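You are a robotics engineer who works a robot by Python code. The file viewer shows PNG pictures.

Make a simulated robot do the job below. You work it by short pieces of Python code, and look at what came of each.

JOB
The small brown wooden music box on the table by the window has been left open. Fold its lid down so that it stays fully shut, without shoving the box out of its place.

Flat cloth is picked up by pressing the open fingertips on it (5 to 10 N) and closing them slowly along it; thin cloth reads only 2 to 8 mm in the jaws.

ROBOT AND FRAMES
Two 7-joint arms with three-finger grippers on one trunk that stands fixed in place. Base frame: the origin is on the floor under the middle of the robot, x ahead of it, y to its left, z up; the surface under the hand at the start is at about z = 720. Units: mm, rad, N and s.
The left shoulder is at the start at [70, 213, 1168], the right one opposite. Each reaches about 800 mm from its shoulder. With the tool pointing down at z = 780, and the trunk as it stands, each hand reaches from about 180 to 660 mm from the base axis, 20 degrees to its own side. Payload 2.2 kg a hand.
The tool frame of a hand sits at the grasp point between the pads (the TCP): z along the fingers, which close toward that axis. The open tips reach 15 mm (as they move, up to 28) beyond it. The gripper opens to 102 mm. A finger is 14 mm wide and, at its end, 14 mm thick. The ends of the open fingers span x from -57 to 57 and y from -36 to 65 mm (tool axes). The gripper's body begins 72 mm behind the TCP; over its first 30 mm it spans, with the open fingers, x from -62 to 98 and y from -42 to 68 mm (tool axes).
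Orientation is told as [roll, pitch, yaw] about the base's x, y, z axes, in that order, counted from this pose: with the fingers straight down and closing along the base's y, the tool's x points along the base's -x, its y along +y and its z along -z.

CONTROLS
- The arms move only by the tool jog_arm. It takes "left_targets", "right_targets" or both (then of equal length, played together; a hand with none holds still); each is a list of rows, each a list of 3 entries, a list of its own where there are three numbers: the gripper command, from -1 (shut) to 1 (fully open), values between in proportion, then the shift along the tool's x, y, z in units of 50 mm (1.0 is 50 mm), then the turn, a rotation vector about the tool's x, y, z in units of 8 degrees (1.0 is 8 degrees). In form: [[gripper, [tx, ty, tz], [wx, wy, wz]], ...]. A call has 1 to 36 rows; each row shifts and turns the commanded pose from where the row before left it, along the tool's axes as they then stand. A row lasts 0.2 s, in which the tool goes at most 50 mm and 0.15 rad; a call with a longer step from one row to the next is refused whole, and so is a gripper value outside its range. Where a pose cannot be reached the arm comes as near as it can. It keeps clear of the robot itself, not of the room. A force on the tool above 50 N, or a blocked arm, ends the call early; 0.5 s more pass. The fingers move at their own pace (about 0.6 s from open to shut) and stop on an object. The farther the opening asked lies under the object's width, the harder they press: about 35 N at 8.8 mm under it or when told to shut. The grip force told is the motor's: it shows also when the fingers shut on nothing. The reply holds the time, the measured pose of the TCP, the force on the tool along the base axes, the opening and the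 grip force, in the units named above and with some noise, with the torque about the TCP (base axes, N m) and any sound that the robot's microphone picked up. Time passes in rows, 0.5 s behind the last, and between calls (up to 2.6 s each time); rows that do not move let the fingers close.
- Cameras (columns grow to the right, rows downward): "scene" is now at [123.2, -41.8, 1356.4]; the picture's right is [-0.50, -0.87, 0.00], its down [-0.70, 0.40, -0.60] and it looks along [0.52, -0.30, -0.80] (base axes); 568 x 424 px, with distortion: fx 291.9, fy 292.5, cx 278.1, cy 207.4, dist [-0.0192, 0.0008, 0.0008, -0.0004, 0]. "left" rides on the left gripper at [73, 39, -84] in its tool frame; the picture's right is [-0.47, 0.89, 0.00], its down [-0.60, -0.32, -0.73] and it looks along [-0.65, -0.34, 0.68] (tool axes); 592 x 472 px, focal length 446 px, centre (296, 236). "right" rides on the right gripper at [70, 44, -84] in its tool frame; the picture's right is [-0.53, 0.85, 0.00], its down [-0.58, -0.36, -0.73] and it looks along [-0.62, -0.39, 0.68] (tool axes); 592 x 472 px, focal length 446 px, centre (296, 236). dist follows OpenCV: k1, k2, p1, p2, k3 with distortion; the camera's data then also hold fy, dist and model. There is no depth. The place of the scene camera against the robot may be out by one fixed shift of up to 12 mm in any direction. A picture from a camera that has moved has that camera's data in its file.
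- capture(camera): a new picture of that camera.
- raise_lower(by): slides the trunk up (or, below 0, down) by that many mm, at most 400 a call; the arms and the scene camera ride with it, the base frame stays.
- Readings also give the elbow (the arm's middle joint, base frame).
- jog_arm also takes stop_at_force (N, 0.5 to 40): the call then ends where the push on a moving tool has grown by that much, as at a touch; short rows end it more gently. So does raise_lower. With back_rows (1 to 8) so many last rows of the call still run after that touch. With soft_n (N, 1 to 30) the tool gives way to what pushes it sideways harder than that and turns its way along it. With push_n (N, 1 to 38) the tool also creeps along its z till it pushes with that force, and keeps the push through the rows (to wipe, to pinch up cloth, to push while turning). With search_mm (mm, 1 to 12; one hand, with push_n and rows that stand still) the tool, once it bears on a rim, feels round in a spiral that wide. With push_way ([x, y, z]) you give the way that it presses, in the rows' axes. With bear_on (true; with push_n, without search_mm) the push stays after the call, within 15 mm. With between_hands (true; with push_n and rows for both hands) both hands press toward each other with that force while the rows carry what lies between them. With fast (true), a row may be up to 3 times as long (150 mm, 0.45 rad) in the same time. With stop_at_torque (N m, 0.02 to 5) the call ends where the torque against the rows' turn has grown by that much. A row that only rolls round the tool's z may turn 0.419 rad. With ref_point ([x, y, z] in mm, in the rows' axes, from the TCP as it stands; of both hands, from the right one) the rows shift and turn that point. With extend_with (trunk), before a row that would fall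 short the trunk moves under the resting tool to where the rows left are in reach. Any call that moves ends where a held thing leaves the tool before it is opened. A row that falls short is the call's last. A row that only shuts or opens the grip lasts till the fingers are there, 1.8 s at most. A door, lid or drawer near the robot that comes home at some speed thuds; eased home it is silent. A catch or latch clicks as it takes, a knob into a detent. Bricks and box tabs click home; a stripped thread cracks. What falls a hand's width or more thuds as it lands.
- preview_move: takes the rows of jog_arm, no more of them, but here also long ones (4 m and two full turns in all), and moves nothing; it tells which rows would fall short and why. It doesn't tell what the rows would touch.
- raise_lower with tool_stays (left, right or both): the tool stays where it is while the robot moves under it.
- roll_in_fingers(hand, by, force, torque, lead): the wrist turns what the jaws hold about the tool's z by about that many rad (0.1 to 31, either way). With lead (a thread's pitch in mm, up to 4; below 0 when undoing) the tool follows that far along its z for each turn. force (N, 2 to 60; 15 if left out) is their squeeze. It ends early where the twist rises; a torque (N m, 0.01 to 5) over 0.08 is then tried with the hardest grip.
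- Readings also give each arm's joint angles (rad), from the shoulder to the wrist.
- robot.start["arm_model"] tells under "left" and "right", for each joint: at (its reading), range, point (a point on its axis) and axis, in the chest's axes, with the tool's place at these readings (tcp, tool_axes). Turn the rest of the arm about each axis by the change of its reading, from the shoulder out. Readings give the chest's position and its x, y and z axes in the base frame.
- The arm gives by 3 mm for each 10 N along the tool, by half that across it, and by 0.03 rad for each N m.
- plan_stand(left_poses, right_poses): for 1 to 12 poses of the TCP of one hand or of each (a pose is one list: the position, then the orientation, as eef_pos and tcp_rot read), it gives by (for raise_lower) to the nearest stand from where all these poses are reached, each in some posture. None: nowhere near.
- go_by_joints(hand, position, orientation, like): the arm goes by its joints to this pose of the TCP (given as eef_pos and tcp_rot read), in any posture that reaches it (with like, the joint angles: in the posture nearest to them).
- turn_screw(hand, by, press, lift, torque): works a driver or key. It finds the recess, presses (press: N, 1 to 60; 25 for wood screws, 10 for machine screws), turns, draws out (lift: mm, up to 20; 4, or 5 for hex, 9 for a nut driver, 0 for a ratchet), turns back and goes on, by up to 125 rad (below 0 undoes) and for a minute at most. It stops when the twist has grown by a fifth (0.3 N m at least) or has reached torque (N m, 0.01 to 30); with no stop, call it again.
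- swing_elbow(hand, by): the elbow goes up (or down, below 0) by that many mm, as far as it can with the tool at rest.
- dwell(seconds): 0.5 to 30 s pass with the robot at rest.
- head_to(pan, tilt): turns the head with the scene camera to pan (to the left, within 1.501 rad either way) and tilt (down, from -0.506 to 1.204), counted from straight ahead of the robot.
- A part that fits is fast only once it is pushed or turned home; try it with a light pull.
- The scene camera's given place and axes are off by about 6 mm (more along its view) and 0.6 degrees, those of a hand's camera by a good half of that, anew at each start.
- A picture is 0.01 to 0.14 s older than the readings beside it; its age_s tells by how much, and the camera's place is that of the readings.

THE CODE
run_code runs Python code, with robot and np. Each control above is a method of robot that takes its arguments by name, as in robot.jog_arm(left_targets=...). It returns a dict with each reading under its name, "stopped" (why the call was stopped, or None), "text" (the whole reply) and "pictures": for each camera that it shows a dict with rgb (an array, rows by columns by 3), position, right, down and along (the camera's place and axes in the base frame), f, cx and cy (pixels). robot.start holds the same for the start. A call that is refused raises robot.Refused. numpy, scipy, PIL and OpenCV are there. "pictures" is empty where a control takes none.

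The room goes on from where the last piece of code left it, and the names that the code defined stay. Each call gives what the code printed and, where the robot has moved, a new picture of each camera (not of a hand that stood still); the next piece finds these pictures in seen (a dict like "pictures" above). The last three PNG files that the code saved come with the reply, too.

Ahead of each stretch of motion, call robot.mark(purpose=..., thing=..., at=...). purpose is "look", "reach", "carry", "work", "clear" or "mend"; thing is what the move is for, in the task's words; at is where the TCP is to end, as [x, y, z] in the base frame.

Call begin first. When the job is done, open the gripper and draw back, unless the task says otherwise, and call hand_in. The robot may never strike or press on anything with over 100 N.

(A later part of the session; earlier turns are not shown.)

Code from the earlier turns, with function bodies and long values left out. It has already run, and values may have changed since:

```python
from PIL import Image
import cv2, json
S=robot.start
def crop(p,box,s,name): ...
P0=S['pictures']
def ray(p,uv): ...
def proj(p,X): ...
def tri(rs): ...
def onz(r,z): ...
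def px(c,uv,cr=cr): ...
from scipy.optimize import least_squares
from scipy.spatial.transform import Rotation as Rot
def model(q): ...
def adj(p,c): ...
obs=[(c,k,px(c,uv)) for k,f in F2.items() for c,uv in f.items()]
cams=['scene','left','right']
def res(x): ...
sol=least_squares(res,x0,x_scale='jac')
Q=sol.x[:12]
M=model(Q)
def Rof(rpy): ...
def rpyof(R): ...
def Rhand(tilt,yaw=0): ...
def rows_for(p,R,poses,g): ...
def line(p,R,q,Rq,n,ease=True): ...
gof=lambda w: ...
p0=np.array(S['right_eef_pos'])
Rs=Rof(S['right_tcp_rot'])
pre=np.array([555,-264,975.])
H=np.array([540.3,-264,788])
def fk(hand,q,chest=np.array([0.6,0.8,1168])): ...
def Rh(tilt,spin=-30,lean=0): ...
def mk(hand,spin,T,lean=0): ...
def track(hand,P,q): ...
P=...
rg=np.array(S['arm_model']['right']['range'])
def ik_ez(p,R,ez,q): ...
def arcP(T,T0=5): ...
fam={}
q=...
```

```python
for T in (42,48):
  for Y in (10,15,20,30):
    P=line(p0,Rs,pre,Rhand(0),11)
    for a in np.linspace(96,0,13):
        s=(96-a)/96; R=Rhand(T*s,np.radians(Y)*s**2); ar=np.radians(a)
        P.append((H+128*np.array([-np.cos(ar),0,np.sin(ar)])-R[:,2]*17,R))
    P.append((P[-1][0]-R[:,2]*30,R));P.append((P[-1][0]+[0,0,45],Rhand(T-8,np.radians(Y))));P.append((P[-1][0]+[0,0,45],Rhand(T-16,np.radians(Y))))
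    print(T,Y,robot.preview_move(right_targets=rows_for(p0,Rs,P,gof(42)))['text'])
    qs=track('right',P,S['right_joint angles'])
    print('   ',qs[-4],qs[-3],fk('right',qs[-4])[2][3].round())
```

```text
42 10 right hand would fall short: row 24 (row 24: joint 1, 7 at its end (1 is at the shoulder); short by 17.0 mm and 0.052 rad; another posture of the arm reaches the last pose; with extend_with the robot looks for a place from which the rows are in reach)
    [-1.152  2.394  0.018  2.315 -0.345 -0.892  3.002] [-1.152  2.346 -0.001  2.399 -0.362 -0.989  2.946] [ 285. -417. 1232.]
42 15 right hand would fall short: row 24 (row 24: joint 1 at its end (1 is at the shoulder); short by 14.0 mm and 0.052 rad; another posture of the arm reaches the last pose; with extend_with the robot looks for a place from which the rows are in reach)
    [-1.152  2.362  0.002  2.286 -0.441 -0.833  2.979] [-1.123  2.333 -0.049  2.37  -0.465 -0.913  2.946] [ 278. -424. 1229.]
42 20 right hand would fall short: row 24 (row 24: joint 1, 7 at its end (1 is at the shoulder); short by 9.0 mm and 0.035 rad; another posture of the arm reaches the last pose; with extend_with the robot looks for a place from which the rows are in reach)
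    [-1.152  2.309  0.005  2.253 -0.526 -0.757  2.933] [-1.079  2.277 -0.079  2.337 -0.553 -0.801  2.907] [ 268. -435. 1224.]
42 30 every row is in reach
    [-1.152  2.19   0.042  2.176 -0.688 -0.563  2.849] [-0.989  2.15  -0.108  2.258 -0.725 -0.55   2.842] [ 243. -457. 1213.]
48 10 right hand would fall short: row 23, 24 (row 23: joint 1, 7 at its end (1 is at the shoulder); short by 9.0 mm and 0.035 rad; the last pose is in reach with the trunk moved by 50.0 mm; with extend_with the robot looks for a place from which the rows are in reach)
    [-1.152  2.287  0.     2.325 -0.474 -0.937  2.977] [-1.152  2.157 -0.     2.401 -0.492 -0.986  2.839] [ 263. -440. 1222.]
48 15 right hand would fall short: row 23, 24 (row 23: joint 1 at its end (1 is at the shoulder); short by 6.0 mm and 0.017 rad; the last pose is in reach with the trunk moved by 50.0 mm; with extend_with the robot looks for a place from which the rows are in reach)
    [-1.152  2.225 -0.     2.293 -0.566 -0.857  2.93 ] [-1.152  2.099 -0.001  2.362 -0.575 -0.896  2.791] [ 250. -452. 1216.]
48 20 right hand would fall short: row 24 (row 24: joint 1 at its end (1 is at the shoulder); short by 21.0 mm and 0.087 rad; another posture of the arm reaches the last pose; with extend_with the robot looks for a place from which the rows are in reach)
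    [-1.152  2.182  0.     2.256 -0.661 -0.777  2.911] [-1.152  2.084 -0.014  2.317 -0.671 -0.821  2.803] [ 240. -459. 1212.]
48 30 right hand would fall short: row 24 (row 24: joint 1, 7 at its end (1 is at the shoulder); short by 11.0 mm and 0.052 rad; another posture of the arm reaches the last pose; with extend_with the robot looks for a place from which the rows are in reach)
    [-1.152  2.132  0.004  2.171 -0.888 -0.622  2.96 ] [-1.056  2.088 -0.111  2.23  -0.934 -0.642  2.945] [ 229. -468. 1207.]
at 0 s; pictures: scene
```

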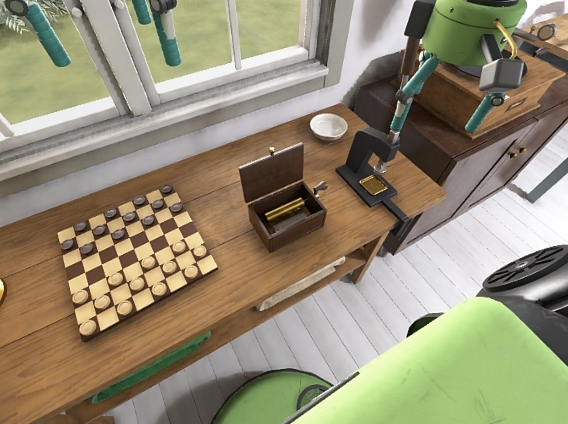

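```python
qs0=np.array(S['right_joint angles'])
q=fam[1280].copy(); q[0]+=np.pi; q[1]=np.pi-q[1]; q[2]-=np.pi
fam2={}
for ez in range(1280,1000,-20):
    q=ik_ez(pre,Rh(5),ez,q); fam2[ez]=q
    if ez%40==0:
        qs=track('right',arcP(48),q)
        print(ez,q,fk('right',q)[2][3].round(),'\n    end',qs[-3],fk('right',qs[-3])[2][3].round(),qs[-2])
        print('    path',[fk('right',qs0+(q-qs0)*s)[0].round().tolist() for s in np.linspace(0,1,7)])
print('swivel at start')
q=qs0
for ez in range(1340,1080,-20):
    q=ik_ez(p0,Rs,ez,q); print(ez,q,fk('right',q)[2][3].round())
```

```text
1280 [ 2.112  0.644 -2.399  1.47   2.031 -1.108  1.086] [ 298. -378. 1280.] 
    end [ 1.467  1.087 -2.524  2.31  -0.269 -1.151  2.608] [ 222. -472. 1129.] [ 1.503  1.166 -2.56   2.422 -0.289 -1.193  2.552]
    path [[325.0, -382.0, 1119.0], [341.0, -403.0, 1069.0], [379.0, -374.0, 1011.0], [424.0, -311.0, 967.0], [463.0, -249.0, 943.0], [502.0, -226.0, 937.0], [555.0, -264.0, 975.0]]
1240 [ 1.937  0.75  -2.084  1.469  1.815 -1.281  1.154] [ 297. -400. 1240.] 
    end [ 1.309  1.166 -2.326  2.31  -0.259 -1.122  2.49 ] [ 199. -481. 1113.] [ 1.327  1.243 -2.347  2.422 -0.277 -1.164  2.442]
    path [[325.0, -382.0, 1119.0], [340.0, -412.0, 1076.0], [374.0, -399.0, 1021.0], [419.0, -353.0, 977.0], [464.0, -297.0, 951.0], [507.0, -260.0, 947.0], [555.0, -264.0, 975.0]]
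1200 [ 1.734  0.804 -1.758  1.469  1.637 -1.445  1.18 ] [ 298. -410. 1200.] 
    end [ 1.069  1.228 -2.045  2.31  -0.244 -1.093  2.366] [ 174. -488. 1096.] [ 1.07   1.299 -2.058  2.422 -0.262 -1.137  2.336]
    path [[325.0, -382.0, 1119.0], [340.0, -417.0, 1082.0], [370.0, -416.0, 1032.0], [414.0, -384.0, 987.0], [461.0, -334.0, 959.0], [508.0, -288.0, 954.0], [555.0, -264.0, 975.0]]
1160 [ 1.518  0.807 -1.424  1.469  1.47  -1.606  1.177] [ 300. -411. 1160.] 
    end [ 0.776  1.258 -1.715  2.31  -0.227 -1.069  2.25 ] [ 152. -491. 1080.] [ 0.766  1.325 -1.725  2.422 -0.246 -1.115  2.243]
    path [[325.0, -382.0, 1119.0], [341.0, -420.0, 1087.0], [370.0, -428.0, 1041.0], [411.0, -405.0, 996.0], [459.0, -361.0, 967.0], [508.0, -310.0, 959.0], [555.0, -264.0, 975.0]]
1120 [ 1.311  0.759 -1.095  1.469  1.294 -1.768  1.146] [ 302. -402. 1120.] 
    end [ 0.432  1.253 -1.331  2.31  -0.205 -1.044  2.123] [ 127. -490. 1061.] [ 0.41   1.322 -1.338  2.422 -0.227 -1.093  2.142]
    path [[325.0, -382.0, 1119.0], [343.0, -422.0, 1091.0], [371.0, -435.0, 1048.0], [411.0, -420.0, 1004.0], [459.0, -380.0, 973.0], [509.0, -325.0, 962.0], [555.0, -264.0, 975.0]]
1080 [ 1.132  0.659 -0.778  1.469  1.086 -1.937  1.076] [ 306. -381. 1080.] 
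    end [-0.031  1.16  -0.797  2.31  -0.157 -1.008  1.893] [  86. -481. 1028.] [-0.085  1.241 -0.786  2.423 -0.185 -1.058  1.952]
    path [[325.0, -382.0, 1119.0], [346.0, -423.0, 1093.0], [376.0, -441.0, 1053.0], [416.0, -431.0, 1010.0], [463.0, -394.0, 978.0], [512.0, -336.0, 964.0], [555.0, -264.0, 975.0]]
1040 [ 1.058  0.599 -0.637  1.476  0.972 -2.007  1.026] [ 307. -368. 1061.] 
    end [-0.288  0.991 -0.459  2.31  -0.092 -0.98   1.631] [  45. -458.  992.] [-0.386  1.058 -0.405  2.423 -0.116 -1.023  1.685]
    path [[325.0, -382.0, 1119.0], [348.0, -424.0, 1094.0], [379.0, -443.0, 1055.0], [419.0, -435.0, 1012.0], [467.0, -399.0, 979.0], [514.0, -340.0, 964.0], [555.0, -264.0, 973.0]]
swivel at start
1340 [ 0.248  2.176 -0.055  2.059  2.195 -1.493  0.366] [  57. -461. 1340.]
1320 [ 0.253  2.09  -0.     2.059  2.144 -1.569  0.418] [  61. -474. 1320.]
1300 [ 0.247  2.007  0.061  2.059  2.099 -1.645  0.465] [  67. -485. 1300.]
1280 [ 0.226  1.925  0.136  2.059  2.058 -1.721  0.508] [  74. -494. 1280.]
1260 [ 0.178  1.846  0.238  2.059  2.02  -1.799  0.547] [  82. -501. 1260.]
1240 [ 0.07   1.769  0.397  2.059  1.984 -1.877  0.585] [  92. -506. 1240.]
1220 [-0.195  1.699  0.715  2.059  1.95  -1.958  0.621] [ 103. -509. 1220.]
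1200 [-0.552  1.665  1.104  2.061  1.929 -2.007  0.642] [ 110. -510. 1207.]
1180 [-0.592  1.658  1.145  2.065  1.924 -2.007  0.643] [ 110. -511. 1205.]
1160 [-0.638  1.651  1.193  2.07   1.919 -2.007  0.644] [ 109. -511. 1202.]
1140 [-0.693  1.643  1.249  2.075  1.914 -2.007  0.644] [ 109. -511. 1200.]
1120 [-0.76   1.636  1.317  2.079  1.91  -2.007  0.645] [ 109. -512. 1197.]
1100 [-0.842  1.63   1.4    2.084  1.905 -2.007  0.646] [ 108. -512. 1195.]
at 0 s; pictures: none, as the robot has not moved
```

```python
pre=np.array([548,-264,1010.]); Rpre=Rh(5)
qpre=ik_ez(pre,Rpre,1215,fam2[1200]); print(qpre)
def segd(X,A,B):
    t=np.clip((X-A)@(B-A)/((B-A)@(B-A)),0,1); return np.linalg.norm(X-A-t*(B-A))
LA,LB=np.array([470,-535,880.]),np.array([484,-534,1125.])
for s in np.linspace(0,1,11):
    p,R,pts=fk('right',qs0+(qpre-qs0)*s)
    hand=[p+(pts[5]-p)*u for u in np.linspace(0,1,6)]; fore=[pts[3]+(pts[5]-pts[3])*u for u in np.linspace(0,1,6)]
    print(p.round(),R[:,2],pts[5].round(),pts[3].round(),'lever',round(min(segd(x,LA,LB) for x in hand+fore)),'left',round(min(segd(x,np.array([450,-52,1220.]),np.array([450,-52,1450.])) for x in hand+fore)))
```

```text
[ 1.801  0.817 -1.741  1.493  1.673 -1.513  1.188]
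[ 325. -382. 1119.] [-0.001  0.    -1.   ] [ 325. -382. 1333.] [  57. -460. 1342.] lever 219 left 353
[ 331. -406. 1102.] [ 0.058  0.111 -0.992] [ 319. -430. 1314.] [  45. -484. 1301.] lever 198 left 386
[ 343. -418. 1077.] [ 0.098  0.213 -0.972] [ 322. -463. 1285.] [  46. -501. 1258.] lever 180 left 404
[ 360. -417. 1049.] [ 0.116  0.3   -0.947] [ 335. -481. 1252.] [  59. -511. 1218.] lever 162 left 411
[ 383. -404. 1023.] [ 0.112  0.366 -0.924] [ 360. -482. 1220.] [  84. -515. 1185.] lever 143 left 406
[ 410. -381. 1001.] [ 0.09   0.403 -0.911] [ 391. -467. 1196.] [ 117. -512. 1160.] lever 126 left 393
[ 439. -353.  987.] [ 0.059  0.405 -0.912] [ 426. -439. 1181.] [ 156. -502. 1148.] lever 125 left 370
[ 467. -322.  980.] [ 0.031  0.366 -0.93 ] [ 461. -401. 1178.] [ 196. -487. 1147.] lever 145 left 340
[ 495. -295.  980.] [ 0.019  0.284 -0.959] [ 491. -356. 1185.] [ 235. -467. 1159.] lever 171 left 304
[ 521. -275.  990.] [ 0.036  0.16  -0.986] [ 514. -309. 1201.] [ 268. -442. 1183.] lever 197 left 266
[ 548. -264. 1010.] [ 0.087  0.    -0.996] [ 529. -264. 1223.] [ 293. -413. 1215.] lever 225 left 226
at 0 s; pictures: none, as the robot has not moved
```

```python
for ez in (1240,1265,1290):
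    q=ik_ez(pre,Rpre,ez,fam2[1240]); L=[];Z=[];LL=[]
    for s in np.linspace(0,1,21):
        p,R,pts=fk('right',qs0+(q-qs0)*s)
        hand=[p+(pts[5]-p)*u for u in np.linspace(0,1,8)]; fore=[pts[3]+(pts[5]-pts[3])*u for u in np.linspace(0,1,8)]
        L.append(min(segd(x,LA,LB) for x in hand+fore)); Z.append(p[2]); LL.append(min(segd(x,np.array([450,-52,1220.]),np.array([450,-52,1450.])) for x in hand+fore))
    qs=track('right',arcP(48),q)
    print(ez,q,min(L),min(Z),min(LL),qs[-3],qs[-2])
```

```text
1240 [ 1.933  0.791 -1.947  1.493  1.779 -1.412  1.172] 122.31506635090678 974.989697519431 226.37549559825698 [ 1.228  1.192 -2.229  2.31  -0.254 -1.111  2.443] [ 1.239  1.267 -2.247  2.422 -0.271 -1.153  2.401]
1265 [ 2.056  0.746 -2.147  1.493  1.893 -1.309  1.144] 121.71814998821912 970.4818008077639 226.37540063632238 [ 1.359  1.146 -2.387  2.31  -0.262 -1.129  2.523] [ 1.381  1.224 -2.411  2.422 -0.28  -1.171  2.471]
1290 [ 2.165  0.68  -2.341  1.493  2.022 -1.204  1.099] 121.7318966475216 965.0618424328459 226.37526252500453 [ 1.464  1.089 -2.52   2.31  -0.269 -1.15   2.605] [ 1.5    1.168 -2.555  2.422 -0.289 -1.193  2.549]
at 0 s; pictures: none, as the robot has not moved
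```

```python
def chk(qa,qb,v=False):
    L=[];Z=[];LL=[]
    for s in np.linspace(0,1,11):
        p,R,pts=fk('right',qa+(qb-qa)*s)
        hand=[p+(pts[5]-p)*u for u in np.linspace(0,1,8)]; fore=[pts[3]+(pts[5]-pts[3])*u for u in np.linspace(0,1,8)]
        L.append(min(segd(x,LA,LB) for x in hand+fore)); Z.append(p.round().tolist()); LL.append(min(segd(x,np.array([450,-52,1220.]),np.array([450,-52,1450.])) for x in hand+fore))
    print('lever',round(min(L)),'left',round(min(LL)),Z[::2])
for mid in ([400,-300,1080],[420,-290,1070],[440,-290,1060]):
    mid=np.array(mid,float); Rm=Rh(2,-20)
    qa=track('right',line(p0,Rs,mid,Rm,6),qs0)[-1]
    print(mid,'jog then joints'); chk(qa,qpre)
    qb=ik_ez(mid,Rm,1240,fam2[1240]); print('  joints then jog',qb); chk(qs0,qb)
```

```text
[ 400. -300. 1080.] jog then joints
lever 104 left 226 [[400.0, -300.0, 1080.0], [389.0, -412.0, 1085.0], [393.0, -437.0, 1025.0], [437.0, -384.0, 971.0], [494.0, -306.0, 963.0], [548.0, -264.0, 1010.0]]
  joints then jog [ 2.183  1.193 -1.858  2.025  1.868 -1.707  1.172]
lever 202 left 254 [[325.0, -382.0, 1119.0], [312.0, -404.0, 1091.0], [325.0, -384.0, 1059.0], [352.0, -344.0, 1046.0], [379.0, -309.0, 1053.0], [400.0, -300.0, 1080.0]]
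[ 420. -290. 1070.] jog then joints
lever 99 left 226 [[420.0, -290.0, 1070.0], [402.0, -420.0, 1086.0], [394.0, -453.0, 1025.0], [435.0, -396.0, 965.0], [493.0, -311.0, 958.0], [548.0, -264.0, 1010.0]]
  joints then jog [ 2.108  1.132 -1.829  1.969  1.84  -1.673  1.173]
lever 193 left 241 [[325.0, -382.0, 1119.0], [316.0, -404.0, 1088.0], [333.0, -384.0, 1054.0], [365.0, -342.0, 1038.0], [395.0, -302.0, 1044.0], [420.0, -290.0, 1070.0]]
[ 440. -290. 1060.] jog then joints
lever 94 left 226 [[440.0, -290.0, 1060.0], [412.0, -433.0, 1083.0], [394.0, -470.0, 1020.0], [433.0, -408.0, 958.0], [493.0, -316.0, 953.0], [548.0, -264.0, 1010.0]]
  joints then jog [ 2.072  1.089 -1.844  1.898  1.817 -1.638  1.137]
lever 181 left 239 [[325.0, -382.0, 1119.0], [320.0, -406.0, 1086.0], [341.0, -387.0, 1049.0], [376.0, -343.0, 1029.0], [410.0, -303.0, 1033.0], [440.0, -290.0, 1060.0]]
at 0 s; pictures: none, as the robot has not moved
```

```python
mid=np.array([470,-275,1035.]); Rm=Rh(5)
qb=ik_ez(mid,Rm,1220,fam2[1240]); print(qb); chk(qs0,qb)
robot.mark(purpose='reach',thing='music box lid',at=mid.tolist())
r=robot.go_by_joints(hand='right',position=mid.tolist(),orientation=rpyof(Rm).tolist(),like=qb.tolist())
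print(r['text'])
```

```text
[ 1.89   1.036 -1.716  1.856  1.699 -1.59   1.336]
lever 171 left 223 [[325.0, -382.0, 1119.0], [327.0, -409.0, 1083.0], [352.0, -393.0, 1040.0], [392.0, -348.0, 1015.0], [433.0, -301.0, 1013.0], [470.0, -275.0, 1035.0]]
time: 3.5
left_eef_pos: [450.7, -51.8, 1236.7]
left_tcp_rot: [0.0, 0.0, 0.002]
left_contact_force: [0.6, -0.1, -0.4]
left_moment: [0.0, 0.03, 0.03]
left_opening: 99.9
left_grasp_force: 0.0
left_joint angles: [2.091, -0.07, -1.339, 0.949, 1.916, -2.007, 1.161]
left_elbow: [326.0, 166.0, 1319.6]
right_eef_pos: [468.8, -275.2, 1034.6]
right_tcp_rot: [0.046, -0.076, -0.527]
right_contact_force: [0.0, -0.2, 0.5]
right_moment: [-0.01, 0.02, -0.01]
right_opening: 99.4
right_grasp_force: 0.0
right_joint angles: [1.836, 1.038, -1.648, 1.857, 1.679, -1.618, 1.344]
right_elbow: [241.4, -460.8, 1211.2]
trunk travel left (down, up): [-706.0, 234.0]
chest position: [0.7, 0.9, 1167.8]
chest axes: [[1.0, 0.0, -0.0001], [0.0, 1.0, -0.0001], [0.0001, 0.0001, 1.0]]
head pan, tilt: [-0.52, 0.934]
at 4 s; pictures: scene, right
```

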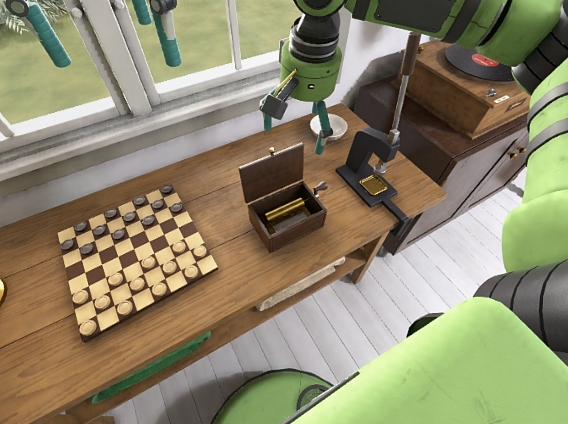

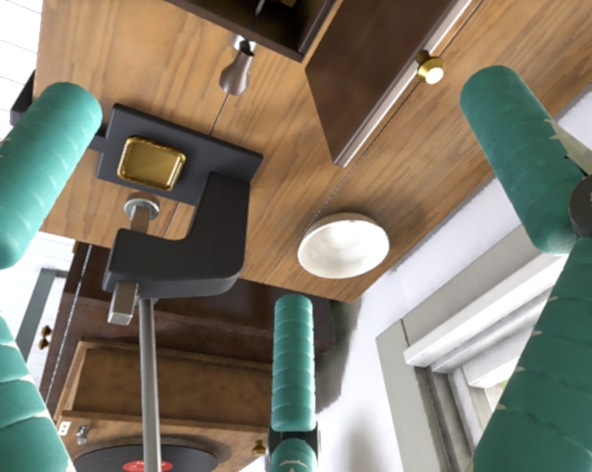

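```python
P1=dict(seen); r1=r
crop(P1['right'],(270,0,490,180),6,'a.png')
crop(P1['scene'],(240,60,360,180),8,'b.png')
for k in ('knob','lidTR','lidTRo','lidBR','BR'):
    uv=proj(adj(P1['right'],np.zeros(6)),M[k])[0]; print(k,(uv-[270,0]+.5)*6)
```

```text
knob [1016.961  441.693]
lidTR [432.022 992.861]
lidTRo [ 485.004 1009.002]
lidBR [244.145 425.058]
BR [219.322 390.016]
at 4 s; pictures: a.png, b.png
```

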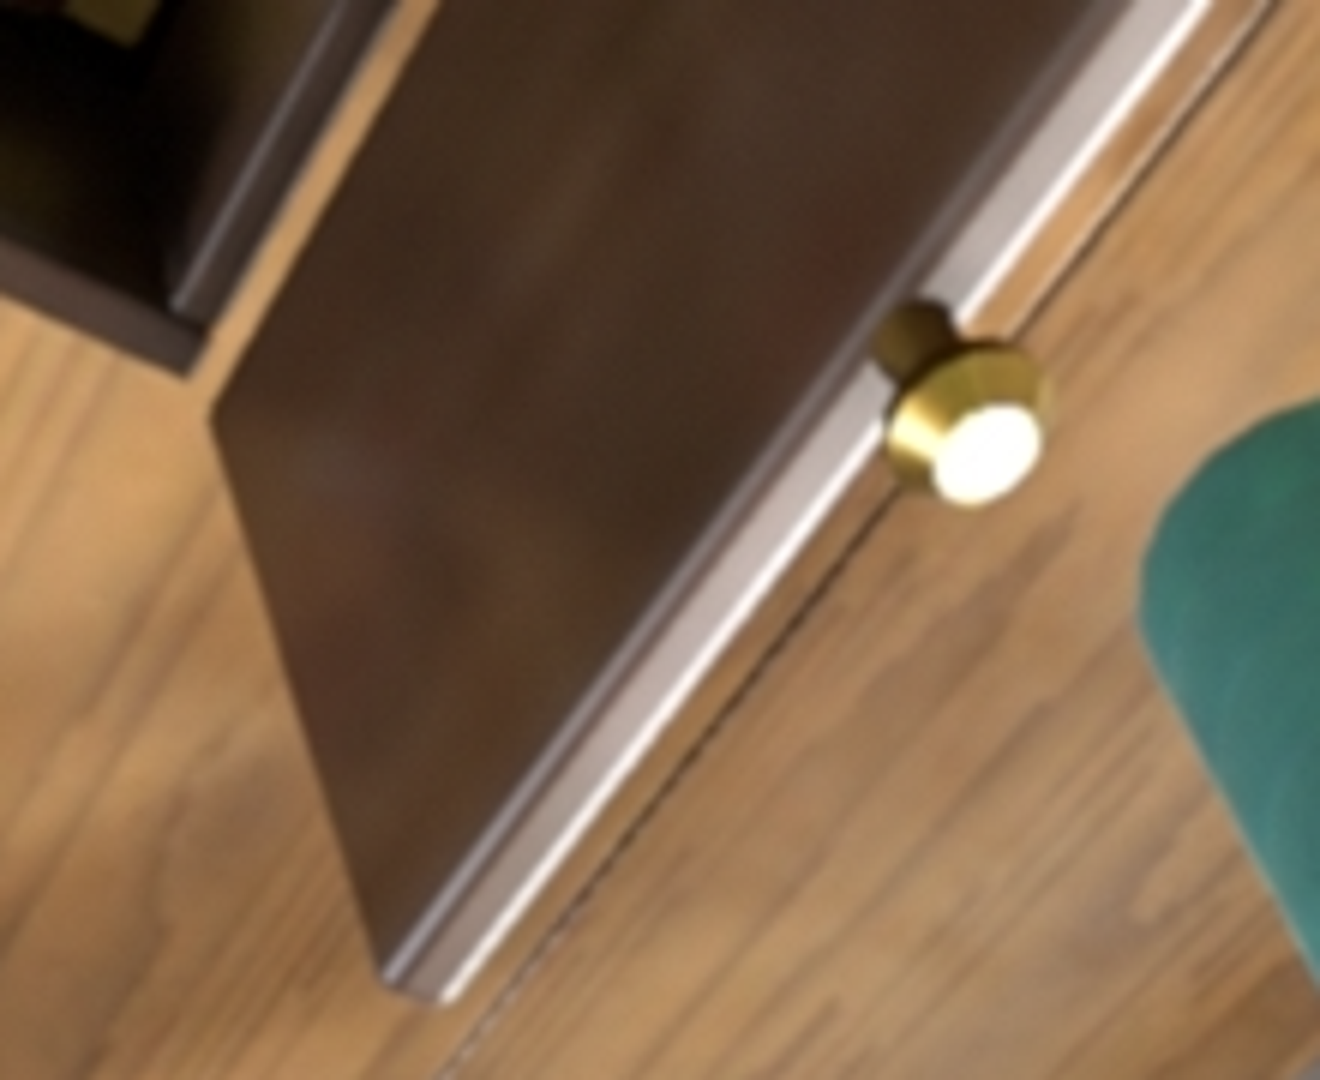

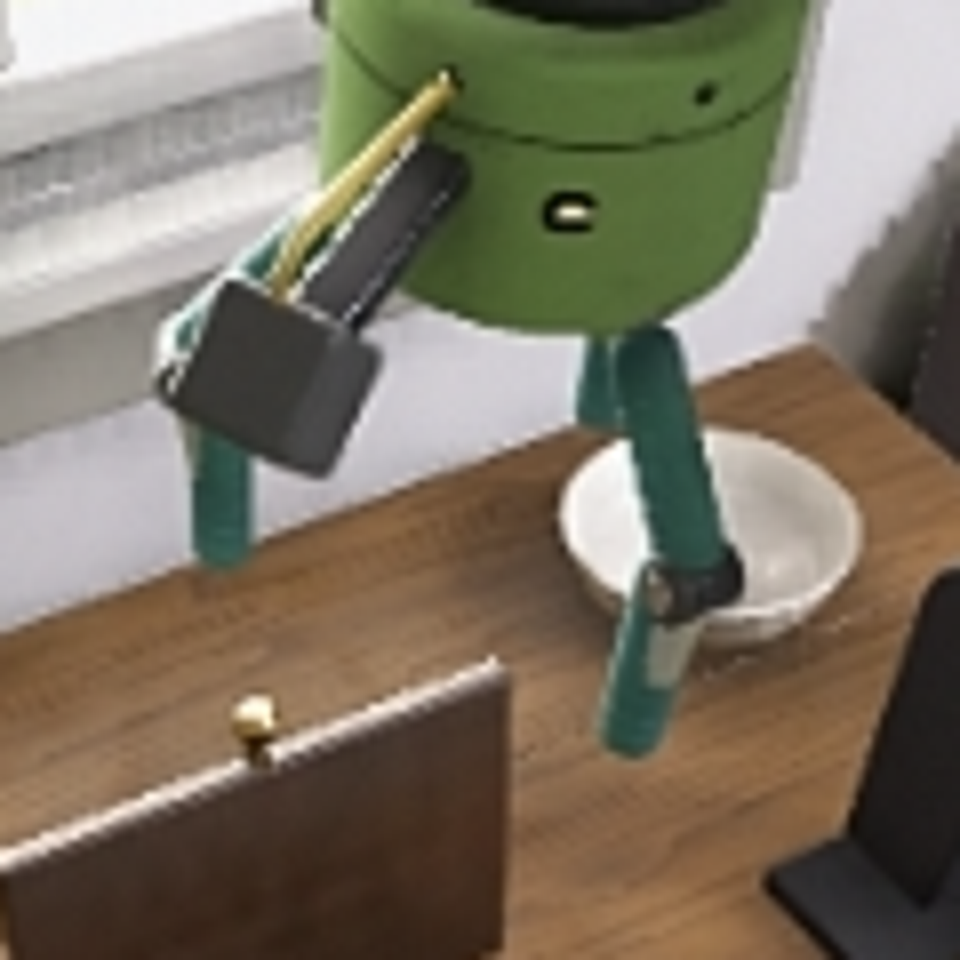

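```python
def adjc(p,c):
    A=np.stack([p['right'],p['down'],p['along']],1); B=A@Rot.from_rotvec(c[3:]).as_matrix()
    o=dict(p); o['position']=p['position']+A@c[:3]; o['right'],o['down'],o['along']=B.T
    return o
OBS=[(c,P0[c],k,uv,.7) for c,k,uv in obs]
c1={'right':(270,0,6)}
for k,uv in {'knob':(968,418),'lidTR':(381,985),'lidTRo':(450,1008),'lidBR':(209,413),'BR':(186,381)}.items(): OBS.append(('right',P1['right'],k,px('right',uv,c1),1.0))
def res2(x):
    M=model(x[:12]); r=[]
    for c,p,k,uv,s in OBS:
        i=cams.index(c); r+=list((proj(adjc(p,x[12+6*i:18+6*i]),M[k])[0]-uv)/s)
    for i,c in enumerate(cams):
        s=1 if c=='scene' else .55
        r+=list(x[12+6*i:15+6*i]/(2.3 if c!='scene' else 6))+list(x[15+6*i:18+6*i]/(0.007*s))
    r.append((x[6]-720)/4)
    return np.array(r)
def fit():
    global sol,Q,M
    sol=least_squares(res2,np.r_[Q,np.zeros(18)],x_scale='jac')
    print(sol.x[:12],np.sqrt(np.diag(np.linalg.inv(sol.jac.T@sol.jac)))[:12],sol.x[12:].reshape(3,6),sol.cost,sep='\n')
    Q=sol.x[:12]; M=model(Q); print(M['knob'],np.degrees(Q[9]))
fit()
print('knob dia',np.linalg.norm(ray(P1['right'],px('right',(1035,355),c1))[1]-ray(P1['right'],px('right',(898,482),c1))[1])*np.linalg.norm(M['knob']-P1['right']['position']))
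```

```text
[ 532.918 -259.847   -0.002  108.048  159.453  789.385  721.325    2.87
    6.45     1.668    7.228   13.633]
[1.257 1.247 0.004 0.737 0.791 2.505 2.83  0.57  0.957 0.006 0.471 0.797]
[[-5.591  2.243  1.859 -0.001 -0.004  0.002]
 [-1.044 -0.322 -0.74   0.001  0.001  0.002]
 [ 4.5   -1.098  0.189  0.003  0.001 -0.005]]
24.313279025048498
[ 551.204 -259.877  916.591] 95.57378239514537
knob dia 13.90036271063494
at 4 s; pictures: none, as the robot has not moved
```

```python
cur=(mid.copy(),Rm.copy())
tgt=np.array([546,-260,957.])
robot.mark(purpose='reach',thing='music box lid',at=tgt.tolist())
P=line(*cur,tgt,Rm,6)
r=robot.jog_arm(right_targets=rows_for(*cur,P,gof(44))); cur=P[-1]
def show(r): print({k:v for k,v in r.items() if k.startswith('right') or k in('stopped','time') or 'sound' in k}); print([l for l in r['text'].split('\n') if not l.startswith(('left','right','chest','head','trunk'))])
show(r)
```

```text
{'stopped': None, 'time': 5.2, 'right_eef_pos': [546.0, -258.9, 956.0], 'right_tcp_rot': [0.042, -0.078, -0.525], 'right_contact_force': [0.8, 0.6, -0.4], 'right_moment': [-0.05, -0.02, -0.04], 'right_opening': 42.0, 'right_grasp_force': 0.0, 'right_joint angles': [1.649, 0.824, -1.686, 1.522, 1.569, -1.45, 1.223], 'right_elbow': [295.1, -415.1, 1184.6], "right joints allow a turn about the tool's z of": [1.745, -4.189]}
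['time: 5.2']
at 5 s; pictures: scene, right
```

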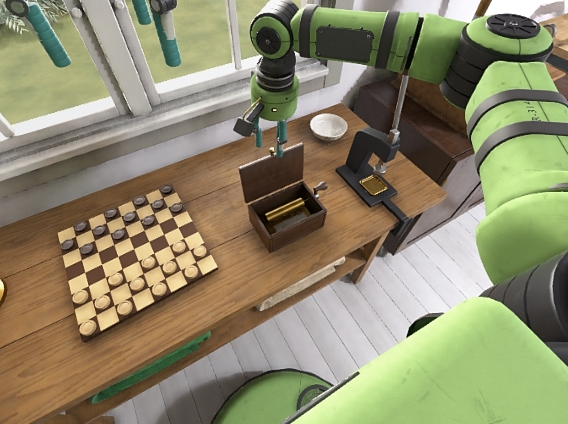

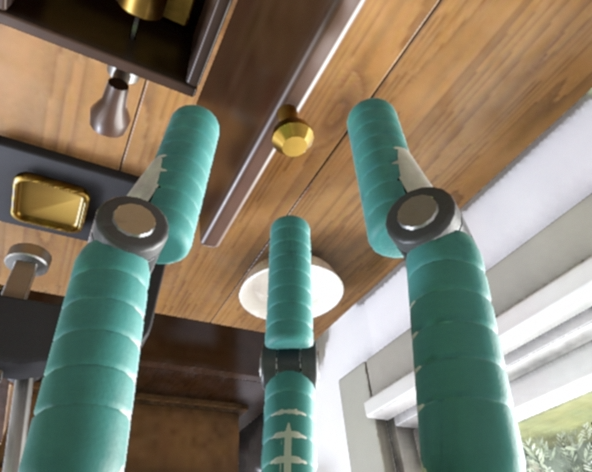

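```python
P2=dict(seen); r2=r
def overlay(p,r,w,tip,c,name,box,s,M_=None):
    pc=adjc(p,c); R=Rof(r['right_tcp_rot']); t=np.array(r['right_eef_pos'])
    im=Image.fromarray(p['rgb']).crop(box); im=np.array(im.resize((im.width*s,im.height*s),Image.BICUBIC))
    def dot(X,col):
        for uv in proj(pc,X): cv2.circle(im,tuple(int(v) for v in (uv-box[:2]+.5)*s),2,col,-1)
    th=np.linspace(0,2*np.pi,24)
    for a in (90,210,330):
        cx,cy=(w/2+7)*np.cos(np.radians(a)),(w/2+7)*np.sin(np.radians(a))
        for z in (tip,tip-20): dot(t+np.c_[cx+7*np.cos(th),cy+7*np.sin(th),0*th+z]@R.T,(255,0,0))
    dot(np.array(list((M_ or M).values())),(0,0,255))
    Image.fromarray(im).save(name)
overlay(P2['right'],r2,42,27,sol.x[24:30],'a.png',(150,60,420,280),5)
overlay(P2['scene'],r2,42,27,sol.x[12:18],'b.png',(225,100,335,200),9)
```

```text
at 5 s; pictures: a.png, b.png
```

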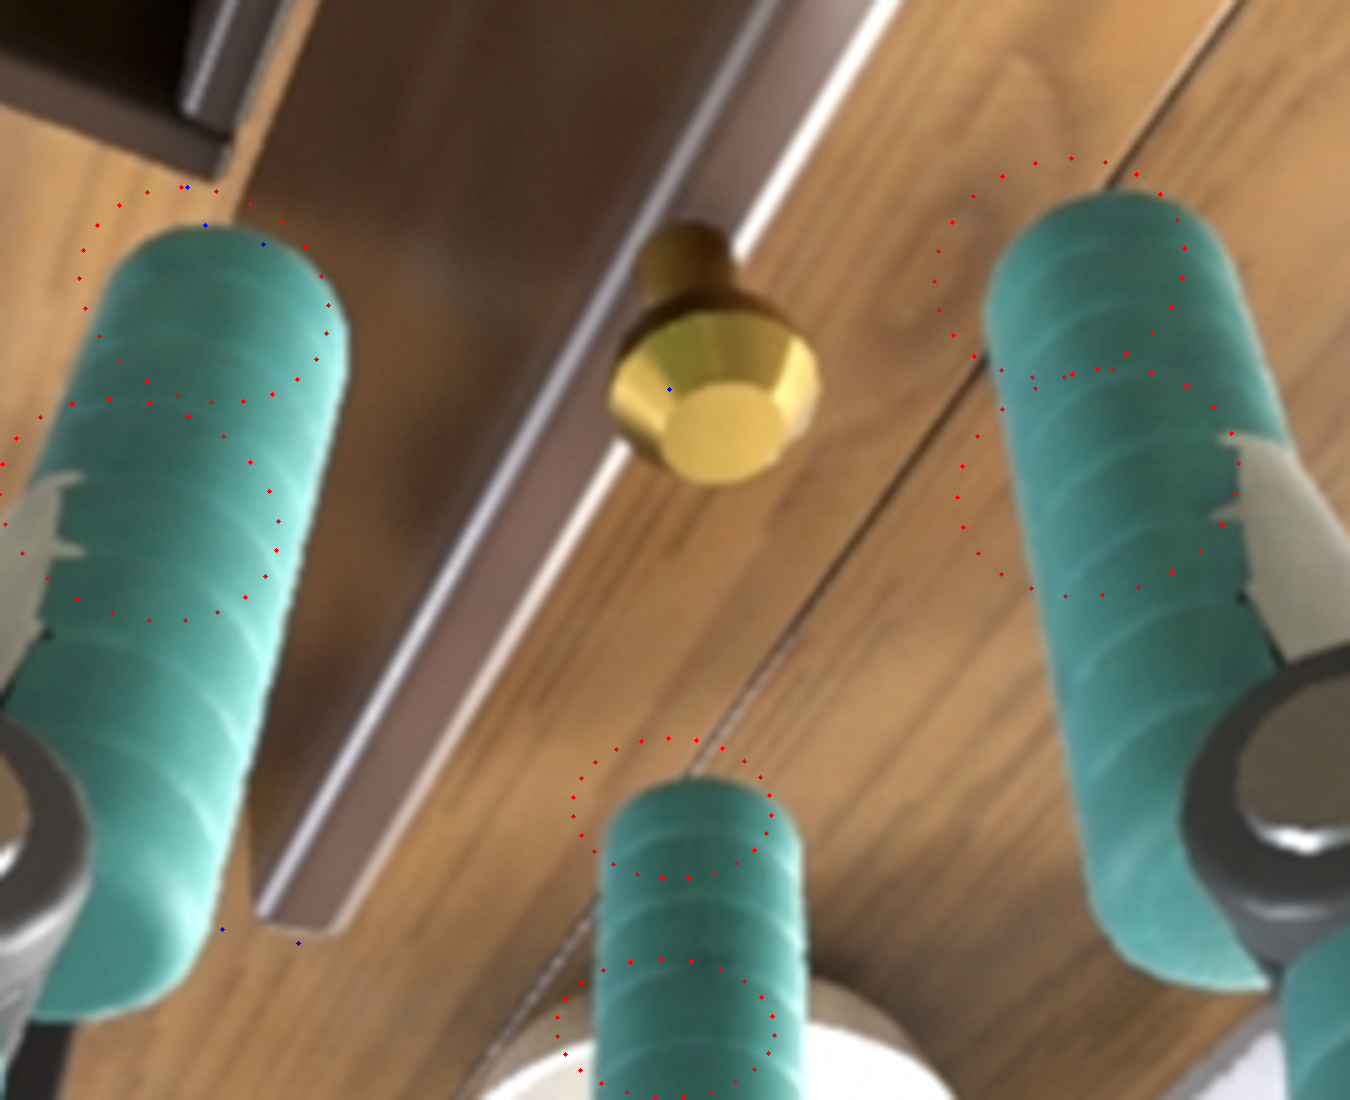

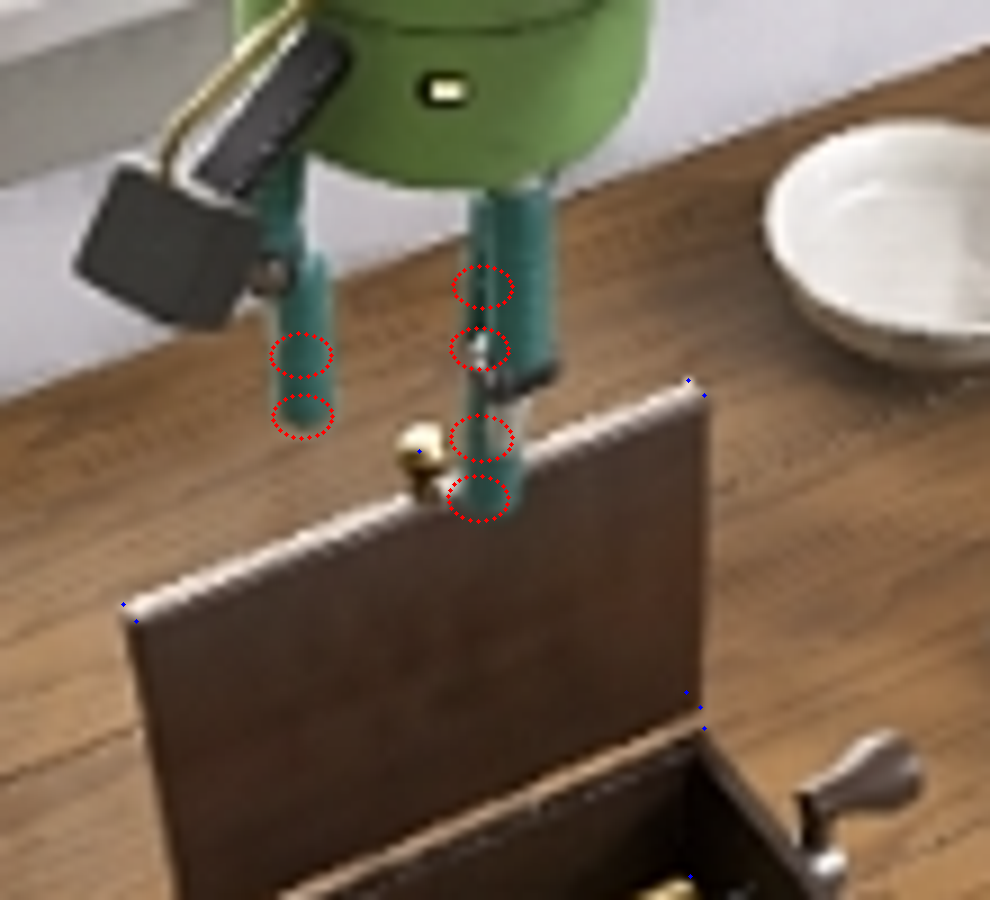

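```python
c2={'right':(150,60,5),'scene':(225,100,9)}
for k,uv in {'knob':(715,386),'lidTR':(250,920),'lidTRo':(338,938),'BR':(218,185)}.items(): OBS.append(('right',P2['right'],k,px('right',uv,c2),1.0))
FO=[('right',P2['right'],r2,330,px('right',(225,330),c2),0,2.),('right',P2['right'],r2,90,px('right',(1110,295),c2),0,2.),('right',P2['right'],r2,210,px('right',(703,845),c2),0,2.),
('scene',P2['scene'],r2,90,px('scene',(305,410),c2),0,.7),('scene',P2['scene'],r2,330,px('scene',(490,495),c2),0,.7),
('scene',P1['scene'],r1,90,(240+220/8-.5,60+545/8-.5),1,.8),('scene',P1['scene'],r1,330,(240+632/8-.5,60+732/8-.5),1,.8),
('right',P1['right'],r1,330,(69,110),1,3.),('right',P1['right'],r1,90,(493,93),1,3.),('right',P1['right'],r1,210,(293,304),1,3.)]
def res3(x):
    r=list(res2(x[:30]))
    for c,p,rr,a,uv,j,s in FO:
        i=cams.index(c); w=rr['right_opening']/2+7+x[32]
        X=np.array(rr['right_eef_pos'])+Rof(rr['right_tcp_rot'])@[w*np.cos(np.radians(a)),w*np.sin(np.radians(a)),x[30+j]]
        r+=list((proj(adjc(p,x[12+6*i:18+6*i]),X)[0]-uv)/s)
    r+=[(x[30]-26)/1.5,(x[31]-15)/1.,x[32]/1.]
    return np.array(r)
sol=least_squares(res3,np.r_[sol.x[:30],26,15,0],x_scale='jac')
print(sol.x[:12],np.sqrt(np.diag(np.linalg.inv(sol.jac.T@sol.jac)))[:12],sol.x[12:30].reshape(3,6),sol.x[30:],sol.cost,sep='\n')
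Q=sol.x[:12]; M=model(Q); print(M['knob'],np.degrees(Q[9]))
```

```text
[ 534.083 -259.327   -0.005  108.774  160.349  784.3    716.448    2.248
    7.253    1.669    7.775   13.374]
[0.643 0.703 0.004 0.657 0.697 1.46  2.08  0.515 0.847 0.005 0.389 0.634]
[[-7.211  2.415  0.936 -0.004 -0.003  0.002]
 [ 0.13  -1.209 -0.516  0.002  0.002  0.004]
 [ 2.359 -2.802 -1.055  0.003  0.003 -0.002]]
[27.159 14.15   1.625]
49.44324618626638
[ 552.174 -259.409  912.732] 95.62560174882934
at 5 s; pictures: none, as the robot has not moved
```

```python
Hh=np.array([538.2,-259.5,787.1]); RK=126.5; A0=95.6
def pose(a):
    s=(A0-a)/A0; T=5+45*s; R=Rh(T); t=np.radians(T)
    d=np.array([np.sin(t),0,-np.cos(t)]); n=np.array([np.cos(t),0,np.sin(t)])
    rel=np.radians(90-a-T); nk=-5-9.5*s; ov=12-2*s
    dk=28-(13.4+ov-(7-nk)*np.sin(rel))/np.cos(rel)
    ar=np.radians(a+.7); K=Hh+RK*np.array([-np.cos(ar),0,np.sin(ar)])
    return K-nk*n-dk*d,R
for a in (95.6,80,60,40,20,0): print(a,pose(a)[0])
Pin=line(*cur,*pose(A0),5)
Pall=Pin+[pose(a) for a in np.linspace(90,0,19)]
Pall.append((Pall[-1][0]+[-25,0,12],Pall[-1][1])); Pall.append((Pall[-1][0]+[0,0,45],Rh(43)))
pv=robot.preview_move(right_targets=rows_for(*cur,Pall,gof(44))); print(pv['text'])
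if 'every row' in pv['text']:
    robot.mark(purpose='reach',thing='music box lid',at=Pin[-1][0].tolist())
    r=robot.jog_arm(right_targets=rows_for(*cur,Pin,gof(44))); cur=Pin[-1]; show(r)
    if r['stopped'] is None and np.linalg.norm(r['right_contact_force'])<2.5:
        P=[pose(a) for a in np.linspace(93,65,12)]
        robot.mark(purpose='work',thing='music box lid',at=P[-1][0].tolist())
        r=robot.jog_arm(right_targets=rows_for(*cur,P,gof(44)),stop_at_force=4); cur=P[-1]; show(r)
```

```text
95.6 [ 557.07  -259.5    913.185]
80 [ 523.653 -259.5    915.634]
60 [ 482.244 -259.5    905.539]
40 [ 446.97  -259.5    882.199]
20 [ 421.784 -259.5    848.809]
0 [ 409.161 -259.5    809.713]
right hand would fall short: row 26 (row 26: joint 4 at its end (1 is at the shoulder); short by 13.0 mm and 0.035 rad; the last pose is in reach with the trunk moved by 50.0 mm; with extend_with the robot looks for a place from which the rows are in reach)
at 5 s; pictures: scene
```

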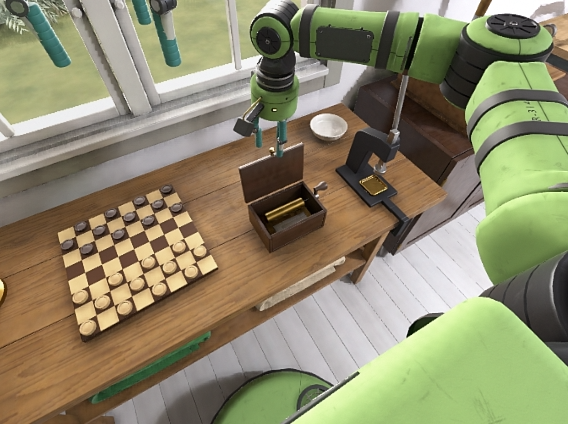

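```python
Pin=line(*cur,*pose(94.5),5)
robot.mark(purpose='reach',thing='music box lid',at=Pin[-1][0].tolist())
r=robot.jog_arm(right_targets=rows_for(*cur,Pin,gof(44))); cur=Pin[-1]; show(r)
if r['stopped'] is None and np.linalg.norm(r['right_contact_force'])<2.5:
    P=[pose(a) for a in np.linspace(92,65,13)]
    robot.mark(purpose='work',thing='music box lid',at=P[-1][0].tolist())
    r=robot.jog_arm(right_targets=rows_for(*cur,P,gof(44)),stop_at_force=4); cur=P[-1]; show(r)
```

```text
{'stopped': None, 'time': 6.7, 'right_eef_pos': [555.7, -259.9, 912.3], 'right_tcp_rot': [0.051, -0.086, -0.527], 'right_contact_force': [-1.1, 0.4, -0.3], 'right_moment': [-0.01, -0.01, 0.02], 'right_opening': 42.0, 'right_grasp_force': 0.1, 'right_joint angles': [1.576, 0.798, -1.723, 1.473, 1.527, -1.346, 1.21], 'right_elbow': [303.7, -410.5, 1165.8], "right joints allow a turn about the tool's z of": [1.745, -4.189]}
['time: 6.7']
{'stopped': None, 'time': 9.8, 'right_eef_pos': [492.1, -258.6, 909.5], 'right_tcp_rot': [0.178, -0.291, -0.552], 'right_contact_force': [-0.8, -0.2, -0.1], 'right_moment': [0.01, 0.01, -0.03], 'right_opening': 42.0, 'right_grasp_force': 0.0, 'right_joint angles': [1.548, 1.077, -1.745, 2.014, 1.185, -1.21, 1.55], 'right_elbow': [235.1, -466.3, 1159.6], "right joints allow a turn about the tool's z of": [1.396, -4.712]}
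['time: 9.8']
at 10 s; pictures: scene, right
```

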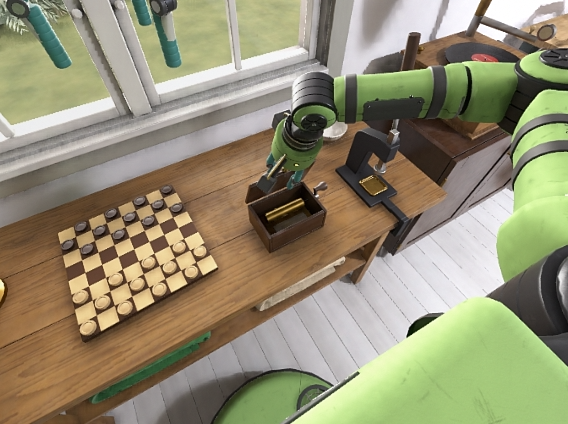

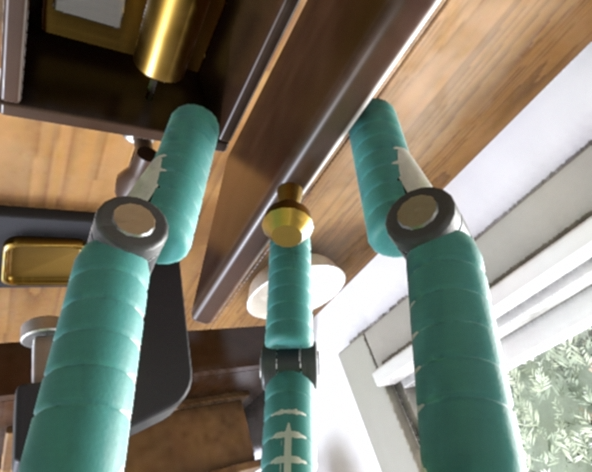

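```python
P3=dict(seen); r3=r
def knob_from(p,uv,rr):
    o,d=ray(adjc(p,sol.x[24:30]),uv); X=o+d*(-259.4-o[1])/d[1]
    v=X-Hh; R=Rof(rr['right_tcp_rot']); l=R.T@(X-rr['right_eef_pos'])
    print('knob',X,'rad',np.hypot(v[0],v[2]),'ang',np.degrees(np.arctan2(v[2],-v[0])),'n,d',l@[-.866,.5,0],l[2])
knob_from(P3['right'],(287.5,223),r3)
def pair(a,b,box,s,name):
    A=[np.array(Image.fromarray(p['rgb']).crop(box).resize(((box[2]-box[0])*s,(box[3]-box[1])*s),Image.BICUBIC)) for p in (a,b)]
    Image.fromarray(np.hstack(A)).save(name)
pair(P0['scene'],P3['scene'],(230,135,340,260),6,'a.png')
crop(P3['right'],(150,60,420,340),4,'b.png')
```

```text
knob [ 493.149 -259.4    908.158] rad 129.16867710945178 ang 69.58745558055783 n,d 0.5436879875255802 1.613066479011525
at 10 s; pictures: a.png, b.png
```

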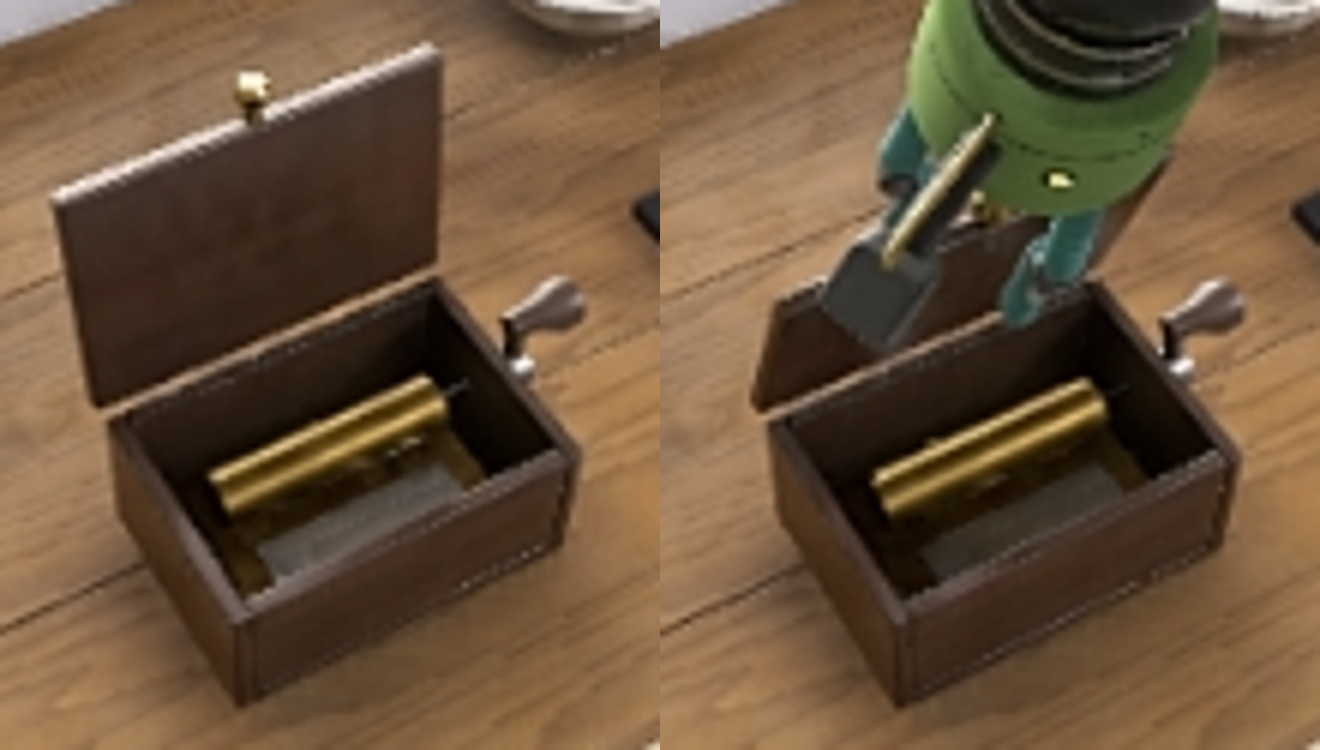

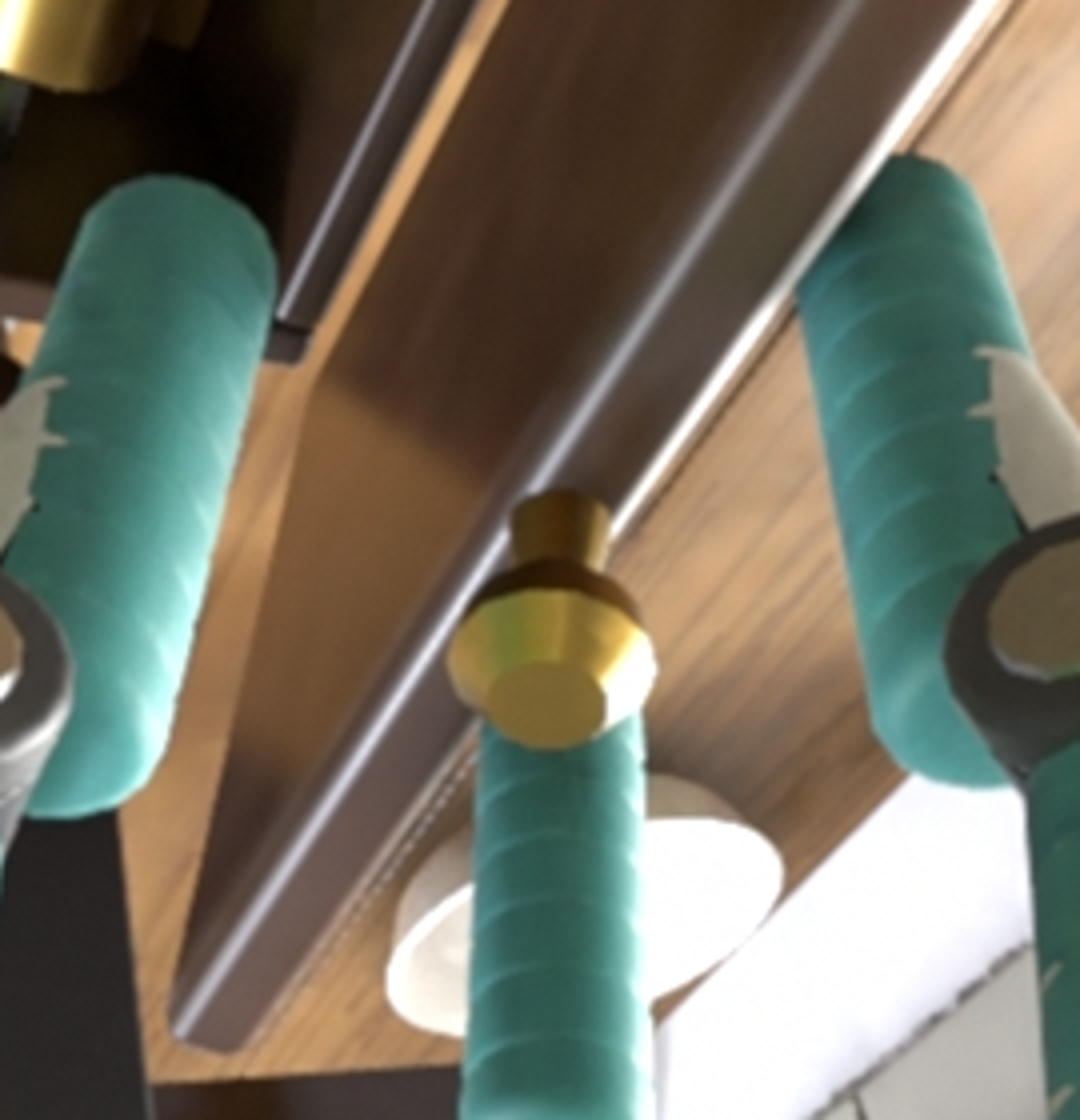

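```python
angs=list(np.linspace(62,6,20))+[4.5,3,2,1,0]
P=[pose(a) for a in angs]
for i in range(9): P.append((P[-1][0]+[0,0,-1.2],P[-1][1]))
robot.mark(purpose='work',thing='music box lid',at=(pose(0)[0]+[0,0,-6]).tolist())
r=robot.jog_arm(right_targets=rows_for(*cur,P,gof(44)),stop_at_force=4); show(r)
```

```text
{'stopped': "stopped in row 27 (right hand): the force on the tool changed by as much as was asked; the commanded pose now lies on the row's line, as far along as the tool got", 'time': 16.8, 'right_eef_pos': [408.8, -260.9, 811.9], 'right_tcp_rot': [0.544, -0.731, -0.738], 'right_contact_force': [-0.5, 0.1, 0.1], 'right_moment': [0.04, 0.0, -0.01], 'right_opening': 42.0, 'right_grasp_force': 0.0, 'right_joint angles': [1.04, 1.218, -1.99, 2.318, -0.26, -1.119, 2.356], 'right_elbow': [174.6, -485.3, 1093.1], "right joints allow a turn about the tool's z of": [0.698, -5.585]}
['time: 16.8', "stopped in row 27 (right hand): the force on the tool changed by as much as was asked; the commanded pose now lies on the row's line, as far along as the tool got"]
at 17 s; pictures: scene, right
```

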